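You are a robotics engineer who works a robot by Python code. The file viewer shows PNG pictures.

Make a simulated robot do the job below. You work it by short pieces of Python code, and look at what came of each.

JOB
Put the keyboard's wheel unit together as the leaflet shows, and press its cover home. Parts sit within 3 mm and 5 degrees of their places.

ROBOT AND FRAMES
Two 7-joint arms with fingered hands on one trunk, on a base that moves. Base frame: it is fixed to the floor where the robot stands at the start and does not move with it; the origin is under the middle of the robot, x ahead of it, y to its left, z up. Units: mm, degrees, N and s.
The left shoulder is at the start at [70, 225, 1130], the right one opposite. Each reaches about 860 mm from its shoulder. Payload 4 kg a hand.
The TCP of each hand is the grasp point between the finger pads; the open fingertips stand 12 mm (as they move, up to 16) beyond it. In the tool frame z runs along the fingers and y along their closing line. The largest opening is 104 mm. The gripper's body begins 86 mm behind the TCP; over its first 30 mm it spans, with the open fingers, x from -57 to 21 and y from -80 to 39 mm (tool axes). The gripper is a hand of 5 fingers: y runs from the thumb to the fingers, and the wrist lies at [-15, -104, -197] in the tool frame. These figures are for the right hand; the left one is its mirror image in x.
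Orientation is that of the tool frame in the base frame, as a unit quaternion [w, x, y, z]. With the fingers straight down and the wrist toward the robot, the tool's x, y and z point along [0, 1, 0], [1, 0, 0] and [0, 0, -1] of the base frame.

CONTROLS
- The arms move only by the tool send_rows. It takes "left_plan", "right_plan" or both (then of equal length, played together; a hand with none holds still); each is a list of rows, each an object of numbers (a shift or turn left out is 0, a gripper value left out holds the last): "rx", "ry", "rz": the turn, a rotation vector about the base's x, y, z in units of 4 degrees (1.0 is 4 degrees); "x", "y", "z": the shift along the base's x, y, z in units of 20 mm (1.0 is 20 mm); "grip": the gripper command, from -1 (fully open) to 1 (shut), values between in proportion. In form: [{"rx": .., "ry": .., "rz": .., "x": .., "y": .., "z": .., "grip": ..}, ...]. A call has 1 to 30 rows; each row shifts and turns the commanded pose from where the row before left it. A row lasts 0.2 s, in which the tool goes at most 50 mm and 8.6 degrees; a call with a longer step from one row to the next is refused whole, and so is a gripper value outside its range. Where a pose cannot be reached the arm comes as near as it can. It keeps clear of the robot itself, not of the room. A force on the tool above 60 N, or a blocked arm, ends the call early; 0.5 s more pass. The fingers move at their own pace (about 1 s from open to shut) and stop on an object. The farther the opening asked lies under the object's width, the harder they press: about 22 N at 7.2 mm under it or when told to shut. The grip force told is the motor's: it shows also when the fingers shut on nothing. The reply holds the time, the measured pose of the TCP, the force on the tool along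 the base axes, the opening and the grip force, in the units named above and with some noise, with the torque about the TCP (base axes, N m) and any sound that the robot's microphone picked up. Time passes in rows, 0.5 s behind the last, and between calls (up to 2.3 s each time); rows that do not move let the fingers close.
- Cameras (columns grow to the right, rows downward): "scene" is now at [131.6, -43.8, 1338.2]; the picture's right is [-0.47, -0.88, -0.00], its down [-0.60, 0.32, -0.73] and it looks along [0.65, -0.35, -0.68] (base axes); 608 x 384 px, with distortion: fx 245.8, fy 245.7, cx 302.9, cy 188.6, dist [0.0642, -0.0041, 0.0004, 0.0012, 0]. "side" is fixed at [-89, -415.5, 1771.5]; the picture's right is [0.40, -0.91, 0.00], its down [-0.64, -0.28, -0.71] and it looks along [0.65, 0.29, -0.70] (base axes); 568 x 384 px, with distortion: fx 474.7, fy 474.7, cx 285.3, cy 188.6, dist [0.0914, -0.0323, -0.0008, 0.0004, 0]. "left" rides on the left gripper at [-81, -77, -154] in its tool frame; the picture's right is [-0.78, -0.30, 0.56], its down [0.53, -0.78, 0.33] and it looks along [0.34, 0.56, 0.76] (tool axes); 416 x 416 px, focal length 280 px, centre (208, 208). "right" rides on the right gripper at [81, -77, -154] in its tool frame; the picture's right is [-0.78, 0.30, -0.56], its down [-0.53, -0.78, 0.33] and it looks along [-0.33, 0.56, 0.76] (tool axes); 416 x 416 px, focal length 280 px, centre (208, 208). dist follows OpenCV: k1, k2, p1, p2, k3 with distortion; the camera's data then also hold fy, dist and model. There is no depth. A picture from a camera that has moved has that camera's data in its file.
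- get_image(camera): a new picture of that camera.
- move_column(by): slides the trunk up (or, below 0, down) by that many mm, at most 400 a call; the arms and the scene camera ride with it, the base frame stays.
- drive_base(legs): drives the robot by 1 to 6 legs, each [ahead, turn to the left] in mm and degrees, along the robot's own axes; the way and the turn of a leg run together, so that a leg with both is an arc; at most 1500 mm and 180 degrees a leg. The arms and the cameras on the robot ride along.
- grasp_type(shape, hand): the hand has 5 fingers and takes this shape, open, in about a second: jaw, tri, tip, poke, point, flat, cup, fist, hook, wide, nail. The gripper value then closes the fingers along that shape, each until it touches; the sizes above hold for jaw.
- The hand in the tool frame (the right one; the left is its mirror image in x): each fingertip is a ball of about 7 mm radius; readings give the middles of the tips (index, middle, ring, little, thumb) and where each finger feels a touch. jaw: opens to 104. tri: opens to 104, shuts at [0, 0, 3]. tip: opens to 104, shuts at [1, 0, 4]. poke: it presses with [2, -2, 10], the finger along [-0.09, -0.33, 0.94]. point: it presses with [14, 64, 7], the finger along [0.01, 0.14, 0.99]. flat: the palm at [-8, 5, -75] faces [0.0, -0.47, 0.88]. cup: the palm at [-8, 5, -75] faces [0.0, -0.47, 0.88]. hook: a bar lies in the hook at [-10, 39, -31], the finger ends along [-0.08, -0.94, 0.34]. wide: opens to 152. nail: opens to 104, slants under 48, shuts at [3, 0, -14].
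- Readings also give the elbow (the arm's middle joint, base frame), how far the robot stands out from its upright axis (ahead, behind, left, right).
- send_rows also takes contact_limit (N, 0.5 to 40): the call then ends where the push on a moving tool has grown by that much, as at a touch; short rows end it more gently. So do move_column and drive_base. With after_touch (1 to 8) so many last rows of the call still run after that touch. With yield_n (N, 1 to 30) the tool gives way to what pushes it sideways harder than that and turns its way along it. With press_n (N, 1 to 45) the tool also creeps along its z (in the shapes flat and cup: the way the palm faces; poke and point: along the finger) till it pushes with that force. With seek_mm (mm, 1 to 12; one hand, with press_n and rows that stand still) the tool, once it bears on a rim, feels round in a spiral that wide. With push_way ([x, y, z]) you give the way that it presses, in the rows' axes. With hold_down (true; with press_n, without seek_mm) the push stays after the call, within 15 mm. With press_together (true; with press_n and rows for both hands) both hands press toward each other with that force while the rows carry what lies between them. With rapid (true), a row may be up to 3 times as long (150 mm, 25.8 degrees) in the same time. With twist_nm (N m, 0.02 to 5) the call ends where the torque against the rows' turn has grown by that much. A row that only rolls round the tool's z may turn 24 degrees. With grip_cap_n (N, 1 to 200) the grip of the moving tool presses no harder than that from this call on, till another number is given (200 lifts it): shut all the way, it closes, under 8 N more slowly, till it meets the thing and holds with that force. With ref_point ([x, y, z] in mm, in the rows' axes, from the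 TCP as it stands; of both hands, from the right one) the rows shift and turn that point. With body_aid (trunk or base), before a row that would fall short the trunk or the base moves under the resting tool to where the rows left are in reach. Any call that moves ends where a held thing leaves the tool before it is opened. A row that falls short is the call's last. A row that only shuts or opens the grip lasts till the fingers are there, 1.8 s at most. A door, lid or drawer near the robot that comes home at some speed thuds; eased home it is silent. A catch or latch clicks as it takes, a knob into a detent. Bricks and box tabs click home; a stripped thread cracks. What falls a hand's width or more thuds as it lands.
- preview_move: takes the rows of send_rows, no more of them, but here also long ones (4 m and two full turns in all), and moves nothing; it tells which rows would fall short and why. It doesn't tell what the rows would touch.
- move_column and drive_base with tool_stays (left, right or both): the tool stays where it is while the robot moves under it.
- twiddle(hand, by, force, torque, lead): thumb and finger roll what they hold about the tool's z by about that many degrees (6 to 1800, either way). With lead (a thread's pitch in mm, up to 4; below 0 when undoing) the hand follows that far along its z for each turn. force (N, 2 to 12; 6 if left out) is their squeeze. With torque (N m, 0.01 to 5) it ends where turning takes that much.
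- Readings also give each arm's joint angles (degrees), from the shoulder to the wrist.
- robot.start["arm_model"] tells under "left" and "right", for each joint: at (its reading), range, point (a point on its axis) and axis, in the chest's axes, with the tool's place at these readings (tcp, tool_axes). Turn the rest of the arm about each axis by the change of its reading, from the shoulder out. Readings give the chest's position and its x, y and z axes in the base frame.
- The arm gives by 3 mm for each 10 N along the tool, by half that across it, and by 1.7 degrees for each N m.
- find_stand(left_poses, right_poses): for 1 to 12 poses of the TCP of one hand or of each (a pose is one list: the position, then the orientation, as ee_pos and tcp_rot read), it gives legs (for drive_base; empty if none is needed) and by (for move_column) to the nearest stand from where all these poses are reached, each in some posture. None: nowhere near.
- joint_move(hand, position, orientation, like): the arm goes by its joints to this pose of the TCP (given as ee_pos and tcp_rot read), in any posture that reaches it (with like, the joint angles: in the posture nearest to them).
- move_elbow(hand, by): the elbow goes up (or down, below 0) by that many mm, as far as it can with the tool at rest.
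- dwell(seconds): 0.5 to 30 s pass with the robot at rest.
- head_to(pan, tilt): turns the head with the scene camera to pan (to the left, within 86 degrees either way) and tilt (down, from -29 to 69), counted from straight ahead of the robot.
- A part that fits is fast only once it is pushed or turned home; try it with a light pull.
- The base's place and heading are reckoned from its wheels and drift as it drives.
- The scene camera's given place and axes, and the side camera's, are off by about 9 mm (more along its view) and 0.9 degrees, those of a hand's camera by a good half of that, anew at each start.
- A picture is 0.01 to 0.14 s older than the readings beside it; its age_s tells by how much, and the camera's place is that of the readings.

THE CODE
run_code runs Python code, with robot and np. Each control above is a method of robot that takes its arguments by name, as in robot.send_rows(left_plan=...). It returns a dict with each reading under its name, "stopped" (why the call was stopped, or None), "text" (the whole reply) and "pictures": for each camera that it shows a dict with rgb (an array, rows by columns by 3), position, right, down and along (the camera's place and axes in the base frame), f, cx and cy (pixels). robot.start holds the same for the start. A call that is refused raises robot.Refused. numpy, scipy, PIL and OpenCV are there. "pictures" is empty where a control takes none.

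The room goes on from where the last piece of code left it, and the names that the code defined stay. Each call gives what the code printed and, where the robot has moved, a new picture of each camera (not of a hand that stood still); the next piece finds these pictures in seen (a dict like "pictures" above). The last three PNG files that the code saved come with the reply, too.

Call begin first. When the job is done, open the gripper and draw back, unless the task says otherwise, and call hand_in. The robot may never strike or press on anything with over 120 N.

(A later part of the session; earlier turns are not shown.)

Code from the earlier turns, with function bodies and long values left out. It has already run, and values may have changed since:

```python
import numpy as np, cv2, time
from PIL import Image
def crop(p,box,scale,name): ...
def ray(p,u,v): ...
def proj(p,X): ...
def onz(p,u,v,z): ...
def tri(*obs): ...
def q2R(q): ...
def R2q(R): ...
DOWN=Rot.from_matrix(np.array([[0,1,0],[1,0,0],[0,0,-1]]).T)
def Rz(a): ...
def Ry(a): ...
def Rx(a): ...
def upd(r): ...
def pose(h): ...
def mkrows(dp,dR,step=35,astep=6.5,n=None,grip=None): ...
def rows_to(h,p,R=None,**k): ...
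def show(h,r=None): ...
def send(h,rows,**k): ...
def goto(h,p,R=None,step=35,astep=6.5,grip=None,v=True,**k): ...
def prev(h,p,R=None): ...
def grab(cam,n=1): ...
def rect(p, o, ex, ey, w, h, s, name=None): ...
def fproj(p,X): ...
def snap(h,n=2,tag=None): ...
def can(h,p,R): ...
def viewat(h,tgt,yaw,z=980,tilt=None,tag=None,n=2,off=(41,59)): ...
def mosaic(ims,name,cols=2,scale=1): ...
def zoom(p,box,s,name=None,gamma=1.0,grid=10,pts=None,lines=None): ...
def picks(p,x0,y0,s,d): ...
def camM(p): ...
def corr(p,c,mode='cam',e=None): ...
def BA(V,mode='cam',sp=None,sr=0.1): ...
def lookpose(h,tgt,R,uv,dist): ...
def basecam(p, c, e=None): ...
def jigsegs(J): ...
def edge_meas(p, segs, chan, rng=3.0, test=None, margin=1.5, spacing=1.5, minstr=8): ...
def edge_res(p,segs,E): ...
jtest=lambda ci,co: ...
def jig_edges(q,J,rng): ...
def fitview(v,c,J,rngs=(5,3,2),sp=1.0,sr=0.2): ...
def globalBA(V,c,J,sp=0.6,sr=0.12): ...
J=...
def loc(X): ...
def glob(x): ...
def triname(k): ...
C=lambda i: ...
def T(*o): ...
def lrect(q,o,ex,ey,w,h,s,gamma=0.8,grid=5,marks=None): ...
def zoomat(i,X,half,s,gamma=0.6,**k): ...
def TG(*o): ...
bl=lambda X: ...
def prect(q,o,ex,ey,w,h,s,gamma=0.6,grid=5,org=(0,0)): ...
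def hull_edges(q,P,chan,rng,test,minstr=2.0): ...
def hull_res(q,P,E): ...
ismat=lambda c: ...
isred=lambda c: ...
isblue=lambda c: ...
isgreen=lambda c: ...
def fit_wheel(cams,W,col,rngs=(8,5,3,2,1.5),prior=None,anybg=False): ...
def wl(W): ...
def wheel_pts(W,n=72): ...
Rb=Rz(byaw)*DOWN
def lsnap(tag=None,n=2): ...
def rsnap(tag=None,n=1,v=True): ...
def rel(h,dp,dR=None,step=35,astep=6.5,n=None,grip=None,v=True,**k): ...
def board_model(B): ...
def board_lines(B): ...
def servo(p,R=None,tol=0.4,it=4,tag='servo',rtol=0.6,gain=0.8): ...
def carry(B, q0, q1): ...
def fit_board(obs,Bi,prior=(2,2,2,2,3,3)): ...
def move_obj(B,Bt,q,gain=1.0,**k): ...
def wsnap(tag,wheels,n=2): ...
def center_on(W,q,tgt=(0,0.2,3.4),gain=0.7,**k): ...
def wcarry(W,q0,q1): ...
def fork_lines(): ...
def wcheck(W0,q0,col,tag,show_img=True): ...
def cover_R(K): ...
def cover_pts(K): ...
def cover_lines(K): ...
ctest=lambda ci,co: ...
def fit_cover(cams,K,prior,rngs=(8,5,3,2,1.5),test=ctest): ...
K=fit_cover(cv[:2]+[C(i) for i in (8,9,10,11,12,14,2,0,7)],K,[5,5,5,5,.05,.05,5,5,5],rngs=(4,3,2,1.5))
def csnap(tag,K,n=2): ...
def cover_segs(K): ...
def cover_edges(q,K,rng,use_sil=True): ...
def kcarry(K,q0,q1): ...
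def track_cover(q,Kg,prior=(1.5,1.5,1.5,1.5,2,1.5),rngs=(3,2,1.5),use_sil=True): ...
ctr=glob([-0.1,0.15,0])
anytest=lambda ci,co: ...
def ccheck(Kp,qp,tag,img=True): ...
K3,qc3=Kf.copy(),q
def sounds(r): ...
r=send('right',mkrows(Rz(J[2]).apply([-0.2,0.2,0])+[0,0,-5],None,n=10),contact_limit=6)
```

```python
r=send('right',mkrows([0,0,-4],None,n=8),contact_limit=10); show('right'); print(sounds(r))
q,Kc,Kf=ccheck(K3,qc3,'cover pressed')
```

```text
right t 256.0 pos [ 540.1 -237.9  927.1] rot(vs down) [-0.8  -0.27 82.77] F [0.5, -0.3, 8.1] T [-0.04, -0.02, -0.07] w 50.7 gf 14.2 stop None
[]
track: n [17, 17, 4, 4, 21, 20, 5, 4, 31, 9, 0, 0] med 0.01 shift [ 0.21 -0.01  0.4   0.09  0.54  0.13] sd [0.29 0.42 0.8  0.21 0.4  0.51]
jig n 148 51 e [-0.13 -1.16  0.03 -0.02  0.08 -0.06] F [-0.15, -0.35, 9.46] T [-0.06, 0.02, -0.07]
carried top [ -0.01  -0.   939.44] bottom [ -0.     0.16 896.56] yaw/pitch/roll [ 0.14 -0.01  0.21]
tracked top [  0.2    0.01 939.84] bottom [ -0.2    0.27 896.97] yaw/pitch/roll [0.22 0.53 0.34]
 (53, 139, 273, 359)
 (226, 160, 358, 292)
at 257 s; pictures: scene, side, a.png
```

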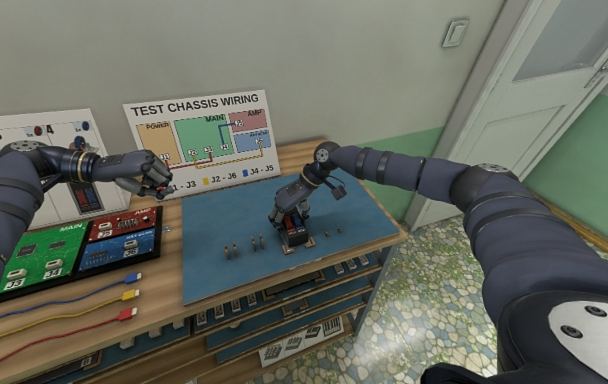

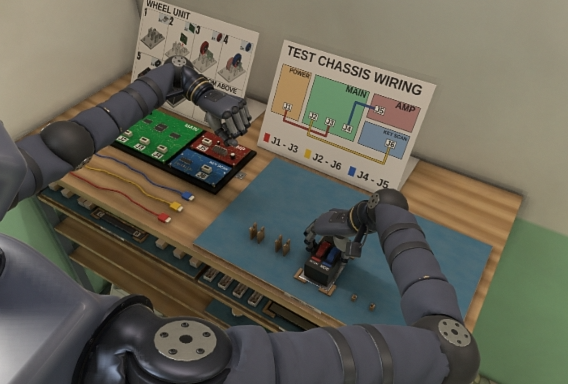

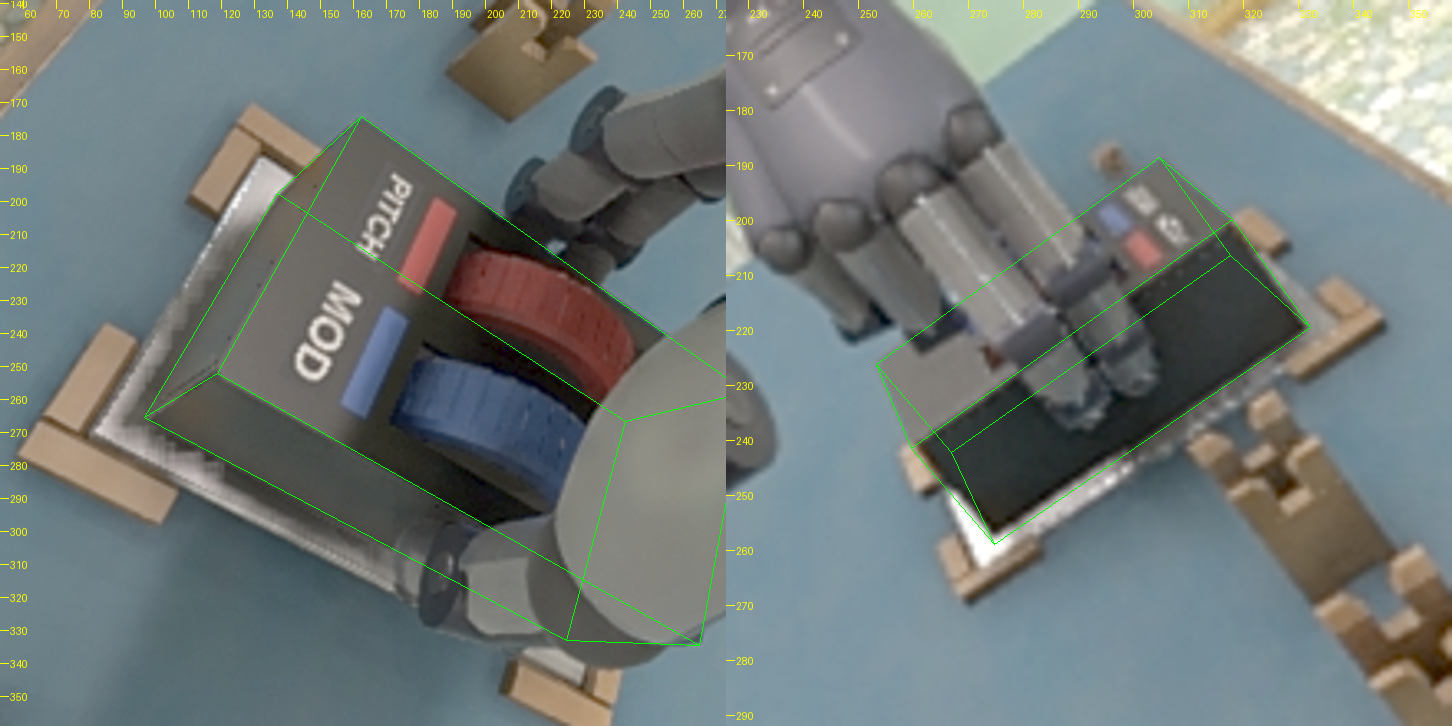

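```python
for i in range(5):
    r=send('right',mkrows([0,0,1.5],None,n=2)+[{},{},{},{}]); print(r['right_ee_pos'],r['right_mean force'],sounds(r))
    q,Kc,Kf=ccheck(K3,qc3,'pull',img=True)
    if r['right_mean force'][2]<-2.5 or Kc[2]>942.0: break
```

```text
[540.1, -238.0, 927.2] [-0.03, 0.22, 7.54] []
track: n [17, 17, 4, 4, 21, 20, 5, 4, 31, 9, 0, 0] med 0.0 shift [ 0.14 -0.06  0.45  0.07  0.48  0.07] sd [0.29 0.42 0.8  0.21 0.4  0.51]
jig n 149 49 e [-0.2  -1.15  0.1  -0.03  0.11 -0.05] F [0.26, 0.11, 7.51] T [-0.02, 0.0, -0.06]
carried top [ -0.05  -0.1  939.6 ] bottom [ -0.07   0.06 896.73] yaw/pitch/roll [0.15 0.02 0.2 ]
tracked top [  0.09  -0.14 940.06] bottom [ -0.29   0.07 897.18] yaw/pitch/roll [0.23 0.51 0.28]
 (53, 139, 273, 359)
 (226, 160, 358, 292)
[540.1, -238.1, 927.5] [0.69, 0.99, 4.07] []
track: n [17, 17, 4, 4, 21, 20, 5, 4, 31, 9, 0, 0] med 0.01 shift [ 0.07 -0.06  0.21 -0.09  0.41  0.13] sd [0.28 0.41 0.79 0.21 0.4  0.51]
jig n 148 50 e [-0.18 -1.11 -0.03  0.03  0.22 -0.03] F [0.66, 1.09, 4.36] T [-0.02, -0.02, 0.05]
carried top [  0.    -0.14 939.78] bottom [ -0.1   -0.03 896.9 ] yaw/pitch/roll [0.28 0.13 0.14]
tracked top [  0.08  -0.18 939.98] bottom [ -0.33   0.02 897.11] yaw/pitch/roll [0.19 0.55 0.27]
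 (53, 139, 273, 359)
 (226, 160, 358, 292)
[540.0, -238.2, 927.6] [1.09, 1.32, 2.71] []
track: n [17, 17, 4, 4, 21, 20, 5, 4, 31, 8, 0, 0] med 0.01 shift [ 0.05 -0.05  0.18 -0.13  0.33  0.09] sd [0.28 0.41 0.79 0.21 0.41 0.5 ]
jig n 151 51 e [-0.17 -1.09  0.05 -0.02  0.15 -0.03] F [1.41, 1.76, 2.97] T [0.0, -0.02, -0.01]
carried top [ -0.07  -0.22 939.96] bottom [ -0.2   -0.16 897.09] yaw/pitch/roll [0.28 0.17 0.08]
tracked top [ -0.02  -0.26 940.14] bottom [ -0.39  -0.13 897.26] yaw/pitch/roll [0.15 0.5  0.17]
 (53, 139, 273, 359)
 (226, 159, 358, 291)
[539.7, -238.7, 927.7] [-0.02, 1.0, -1.21] []
track: n [17, 17, 4, 4, 21, 20, 5, 4, 31, 8, 0, 0] med 0.01 shift [-0.13 -0.16 -0.05 -0.17  0.14  0.  ] sd [0.28 0.41 0.79 0.21 0.41 0.5 ]
jig n 147 51 e [ 0.27 -0.65  0.38 -0.01  0.1  -0.04] F [-0.55, 0.15, -1.51] T [-0.04, 0.02, -0.01]
carried top [  0.07  -0.16 940.39] bottom [ -0.1   -0.09 897.52] yaw/pitch/roll [0.27 0.24 0.09]
tracked top [ -0.03  -0.33 940.34] bottom [ -0.31  -0.26 897.47] yaw/pitch/roll [0.1  0.38 0.09]
 (53, 139, 273, 359)
 (226, 159, 358, 291)
[539.2, -239.1, 928.2] [0.15, -0.04, -4.27] []
track: n [17, 17, 4, 4, 21, 20, 5, 4, 31, 8, 0, 0] med 0.0 shift [-0.02 -0.35 -0.21 -0.08  0.18  0.2 ] sd [0.28 0.41 0.79 0.21 0.41 0.51]
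jig n 146 49 e [ 0.38 -0.59  0.34  0.04  0.12 -0.06] F [0.56, 0.52, -4.4] T [0.04, 0.02, -0.03]
carried top [ -0.25  -0.66 940.85] bottom [ -0.44  -0.56 897.97] yaw/pitch/roll [0.25 0.26 0.14]
tracked top [ -0.22  -1.02 940.64] bottom [ -0.55  -0.76 897.76] yaw/pitch/roll [0.17 0.44 0.35]
 (52, 140, 272, 360)
 (226, 159, 358, 291)
at 269 s; pictures: scene, side, a.png
```

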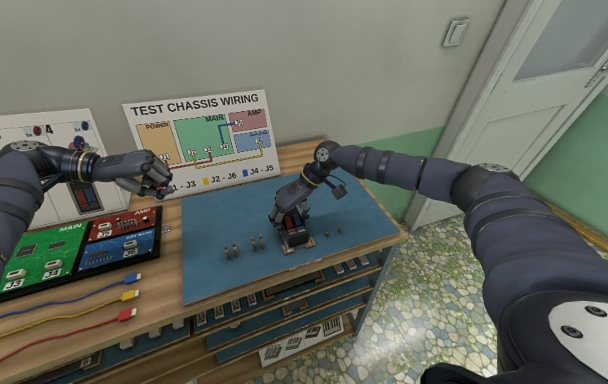

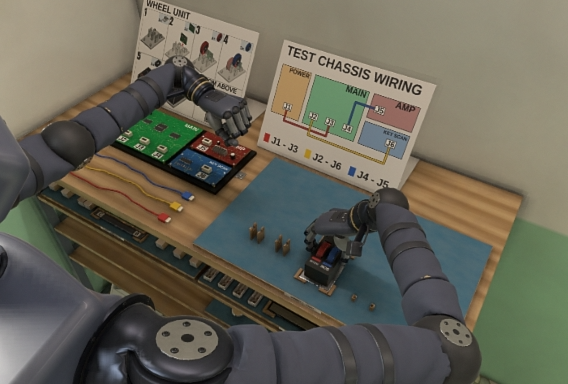

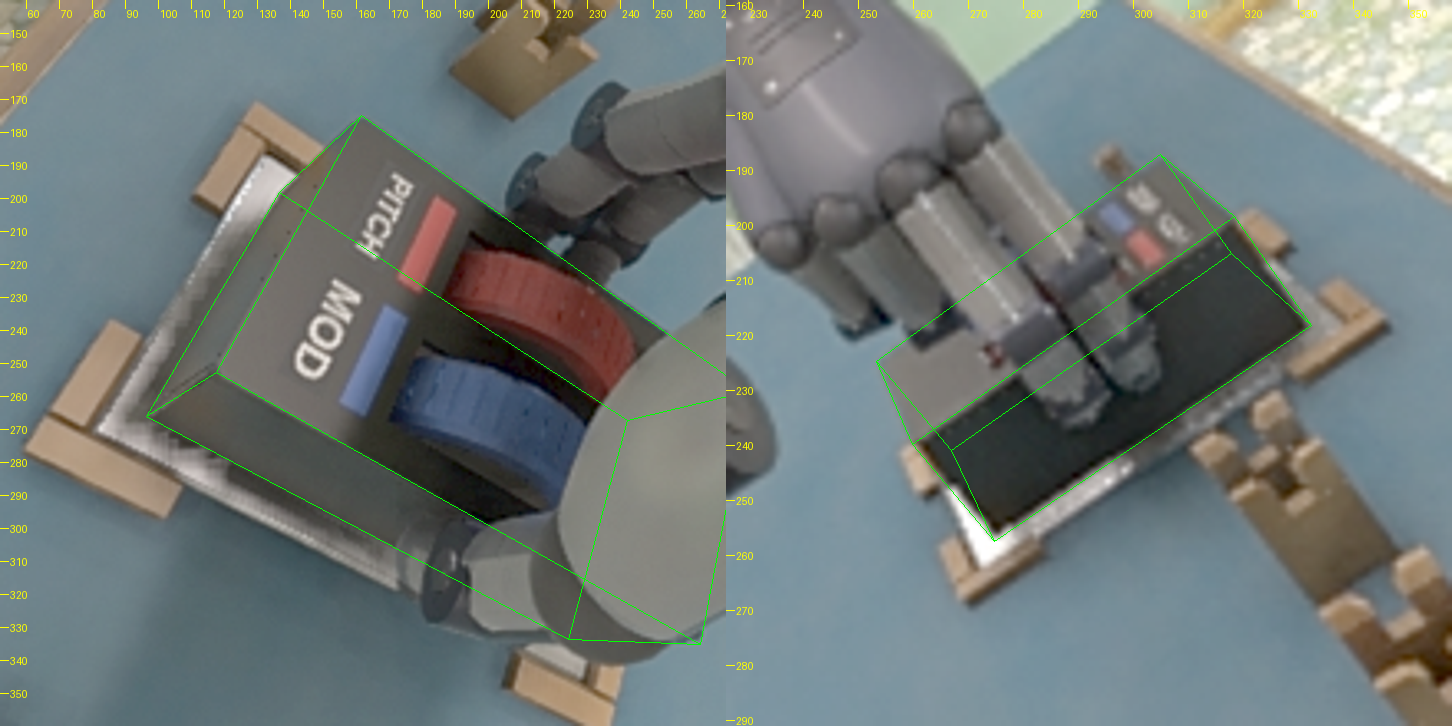

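```python
r=send('right',mkrows([0.2,0.3,-3.2],None,n=4)+[{},{},{},{}]); print(r['right_ee_pos'],r['right_mean force'],sounds(r))
r=send('right',[dict(grip=-0.45)],grip_cap_n=200); show('right'); print(sounds(r))
r=send('right',[{},{}]); show('right'); print(r['right_fingertips'],r.get('right_touch'))
assert r['right_width']>70
r=rel('right',[0,0,45],step=5,contact_limit=4); print(sounds(r))
r=rel('right',[0,0,40])
send('right',[dict(grip=0.8)])
fin=[]
for yaw,off in ((82,(25,55)),(35,(25,65)),(-8,(35,70))):
    R=Rz(yaw)*DOWN; p=np.r_[np.array([540,-240])-Rz(yaw).apply([off[0],off[1],0])[:2],1015]
    if can('right',p,R):
        goto('right',p,R); fin.append(rsnap('final',2))
lv=lsnap('final',3)
Kfin=fit_cover(fin+[lv['cam']],np.r_[ctr[:2],940.2,J[2],0,0,K[6:]],[2,2,2,2,2,2,.01,.01,.01],rngs=(2,1.5),test=anytest); print(loc(Kfin[:3]),Kfin[3:6]-[J[2],0,0])
mosaic([zoomat(c,ctr+[0,0,925],90,4,0.6) for c in fin]+[zoomat(lv['cam'],ctr+[0,0,925],60,6,0.6)],'a.png')
```

```text
[540.1, -238.5, 927.3] [-0.77, -0.38, 1.93] []
right t 272.8 pos [ 540.8 -238.6  926.7] rot(vs down) [-0.62 -0.09 82.89] F [0.0, 0.0, 0.2] T [0.01, -0.03, 0.02] w 76.0 gf 0.1 stop None
[]
right t 273.4 pos [ 540.8 -238.6  926.8] rot(vs down) [-0.62 -0.09 82.89] F [0.4, 0.0, -0.5] T [-0.01, 0.0, 0.03] w 76.0 gf 0.1 stop None
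[[8.7, 43.6, 4.1], [-9.2, 44.4, 3.7], [-25.1, -7.3, -55.3], [-36.3, -7.8, -62.7], [0.0, -46.2, 2.8]] None
right t 275.6 pos [ 540.4 -237.8  970.3] rot(vs down) [-0.62 -0.09 82.89] F [-0.2, 0.3, -0.8] T [0.0, 0.01, 0.0] w 76.0 gf 0.1 stop None
[]
right t 276.4 pos [ 539.3 -238.4 1011.7] rot(vs down) [-0.71  0.   82.77] F [0.3, 0.1, -0.1] T [0.03, 0.05, -0.02] w 76.0 gf 0.1 stop None
right t 279.1 pos [ 593.6 -273.2 1013.6] rot(vs down) [ 0.18  0.   81.74] F [-0.3, 0.1, -0.1] T [0.03, 0.03, 0.0] w 9.6 gf 0.1 stop None
75 final n 118 true [ 593.18 -273.48 1013.22] rot [ 0.09 -0.04 81.79] e [-0.22 -0.18 -0.38 -0.03  0.03  0.05]
right t 281.5 pos [ 556.2 -308.4 1016.4] rot(vs down) [ 0.16  0.   34.87] F [-0.7, 0.8, -0.4] T [-0.02, 0.0, -0.02] w 9.6 gf 0.1 stop None
76 final n 106 true [ 555.63 -308.31 1016.38] rot [ 0.03  0.07 35.08] e [-0.77 -0.01  0.18  0.01  0.08  0.  ]
right t 283.9 pos [ 493.9 -302.9 1015.6] rot(vs down) [ 0.   -0.16 -8.03] F [-0.1, 1.0, -0.6] T [-0.01, 0.02, -0.03] w 9.6 gf 0.1 stop None
77 final n 143 true [ 494.67 -302.97 1015.17] rot [-0.04 -0.22 -7.93] e [ 0.57  0.03 -0.53 -0.04 -0.05  0.02]
cover [ 540.42 -240.48  940.3    -7.67    0.25   -0.27   54.74   28.7    42.87] [143, 171, 143, 85] med 0.10759089666117297 sd [0.07 0.04 0.09 0.05 0.13 0.12 0.05 0.02 0.01]
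[  0.37  -0.04 940.3 ] [ 0.21  0.25 -0.27]
 (19, 132, 199, 312)
 (11, 128, 191, 308)
 (13, 117, 193, 297)
 (228, 159, 348, 279)
at 285 s; pictures: scene, right, side, a.png
```

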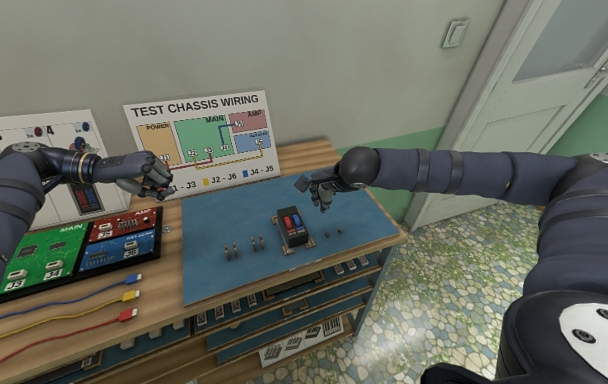

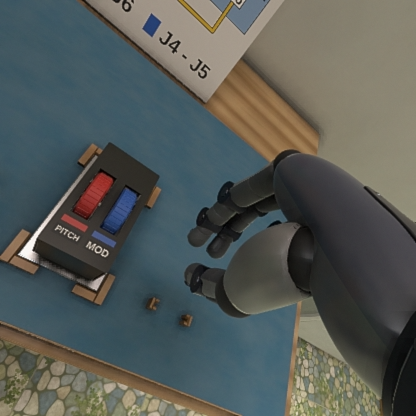

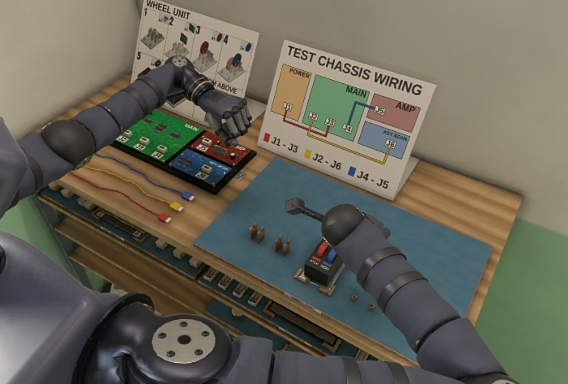

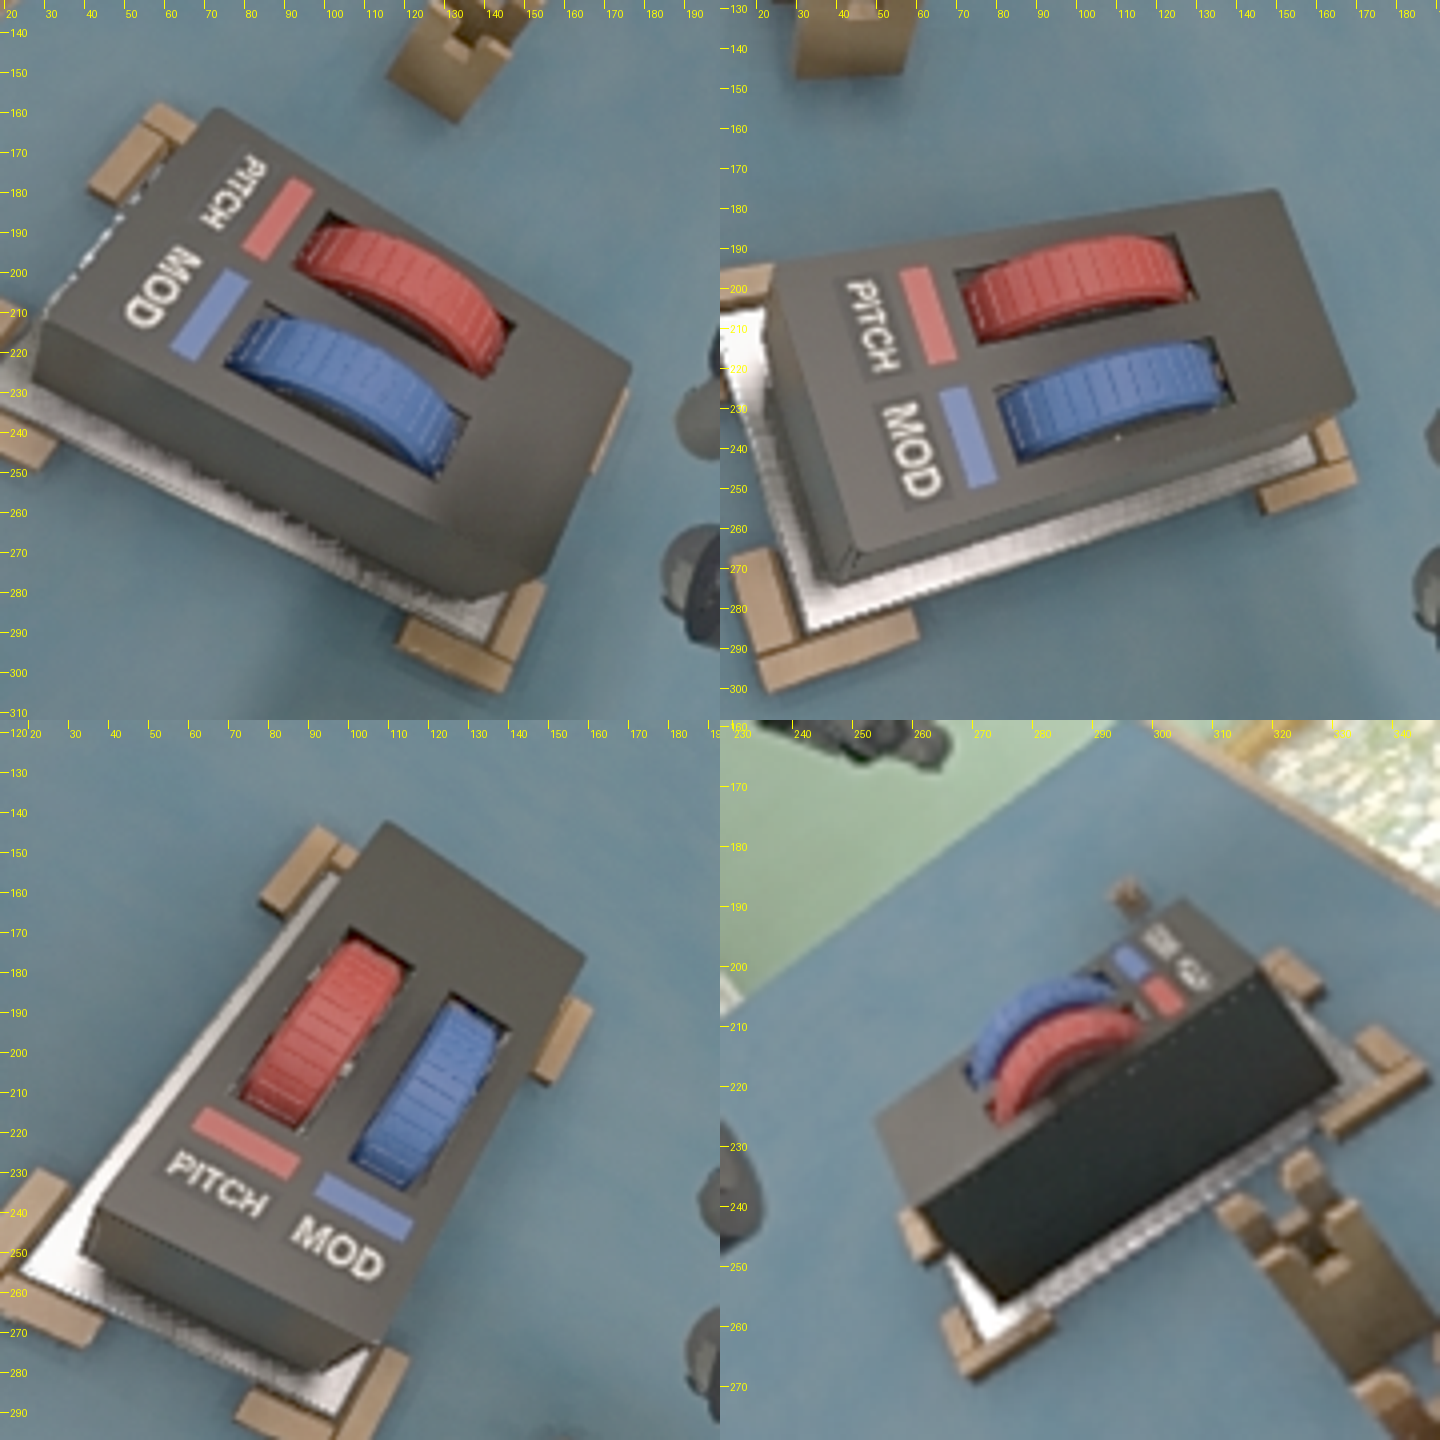

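```python
p=[420,-400,1150]
if can('right',p,Rb): goto('right',p,Rb)
send('right',[dict(grip=-1)])
R=Rz(-50)*Ry(-20)*DOWN
if can('left',[540,220,1180],R): goto('left',[540,220,1180],R)
upd(robot.grasp_type(shape='jaw',hand='left'))
r=upd(robot.dwell(seconds=2)); show('left'); show('right'); print(sounds(r))
sd=grab('side',2)
mosaic([np.array(Image.fromarray(robot.start['pictures']['side']['rgb']).crop((0,0,568,384))),sd['rgb']],'a.png',1,2)
```

```text
right t 286.7 pos [ 421.4 -400.4 1150.5] rot(vs down) [ 0.16  0.   -8.35] F [0.4, 0.5, -0.3] T [0.01, 0.0, -0.04] w 9.6 gf 0.1 stop None
left t 294.6 pos [ 540.7  222.2 1180.8] rot(vs down) [ -9.16 -18.91 -49.17] F [-0.2, 0.9, -0.4] T [-0.01, 0.0, 0.0] w 0.0 gf 0.0 stop None
left t 298.1 pos [ 541.5  221.3 1180.8] rot(vs down) [ -9.   -18.75 -49.18] F [-0.6, 0.3, 0.2] T [-0.01, 0.02, 0.03] w 103.1 gf 0.1 stop None
right t 298.1 pos [ 420.1 -399.6 1149.3] rot(vs down) [ 0.08  0.08 -8.35] F [0.0, -0.4, 0.1] T [-0.01, -0.01, -0.01] w 96.9 gf 0.1 stop None
[]
at 299 s; pictures: scene, right, left, side, a.png
```

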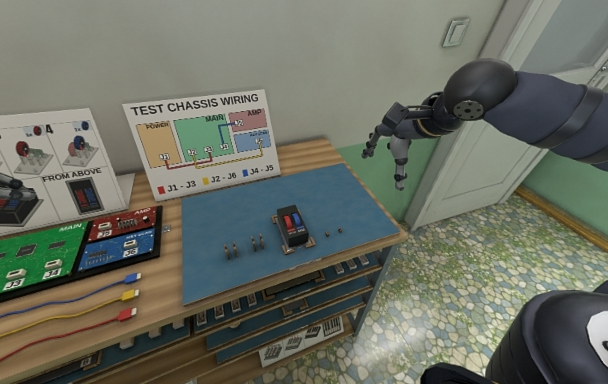

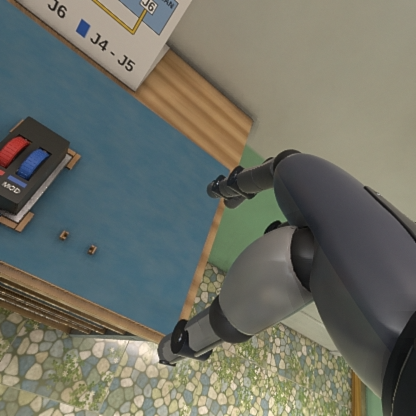

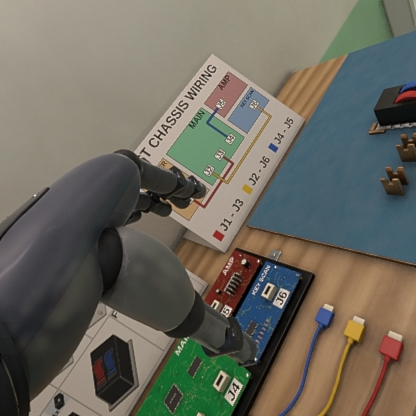

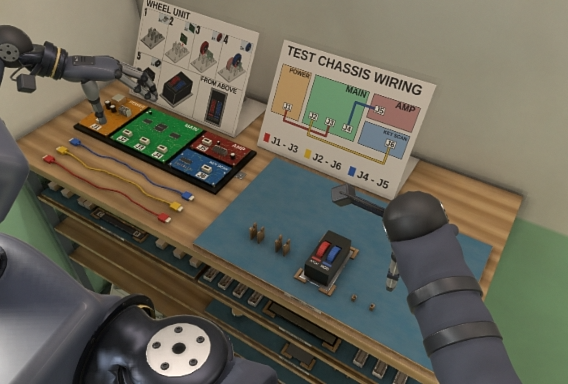

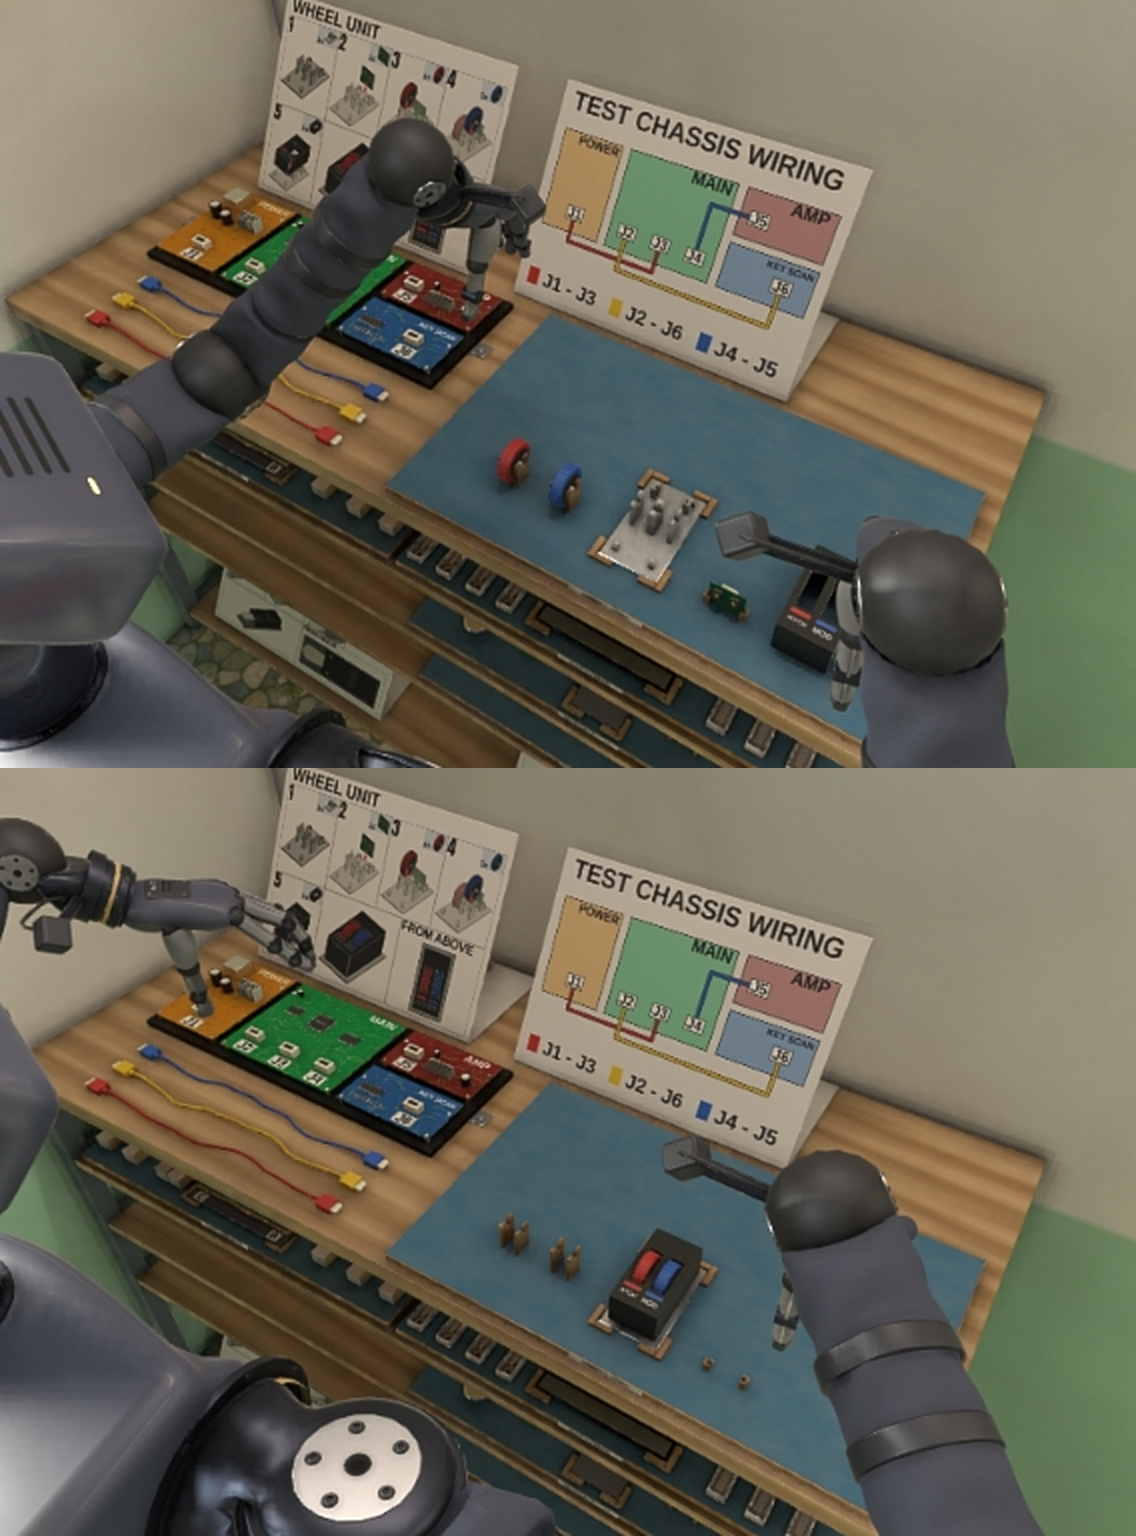

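Request:
hand_in()

```text
Handed in.
```

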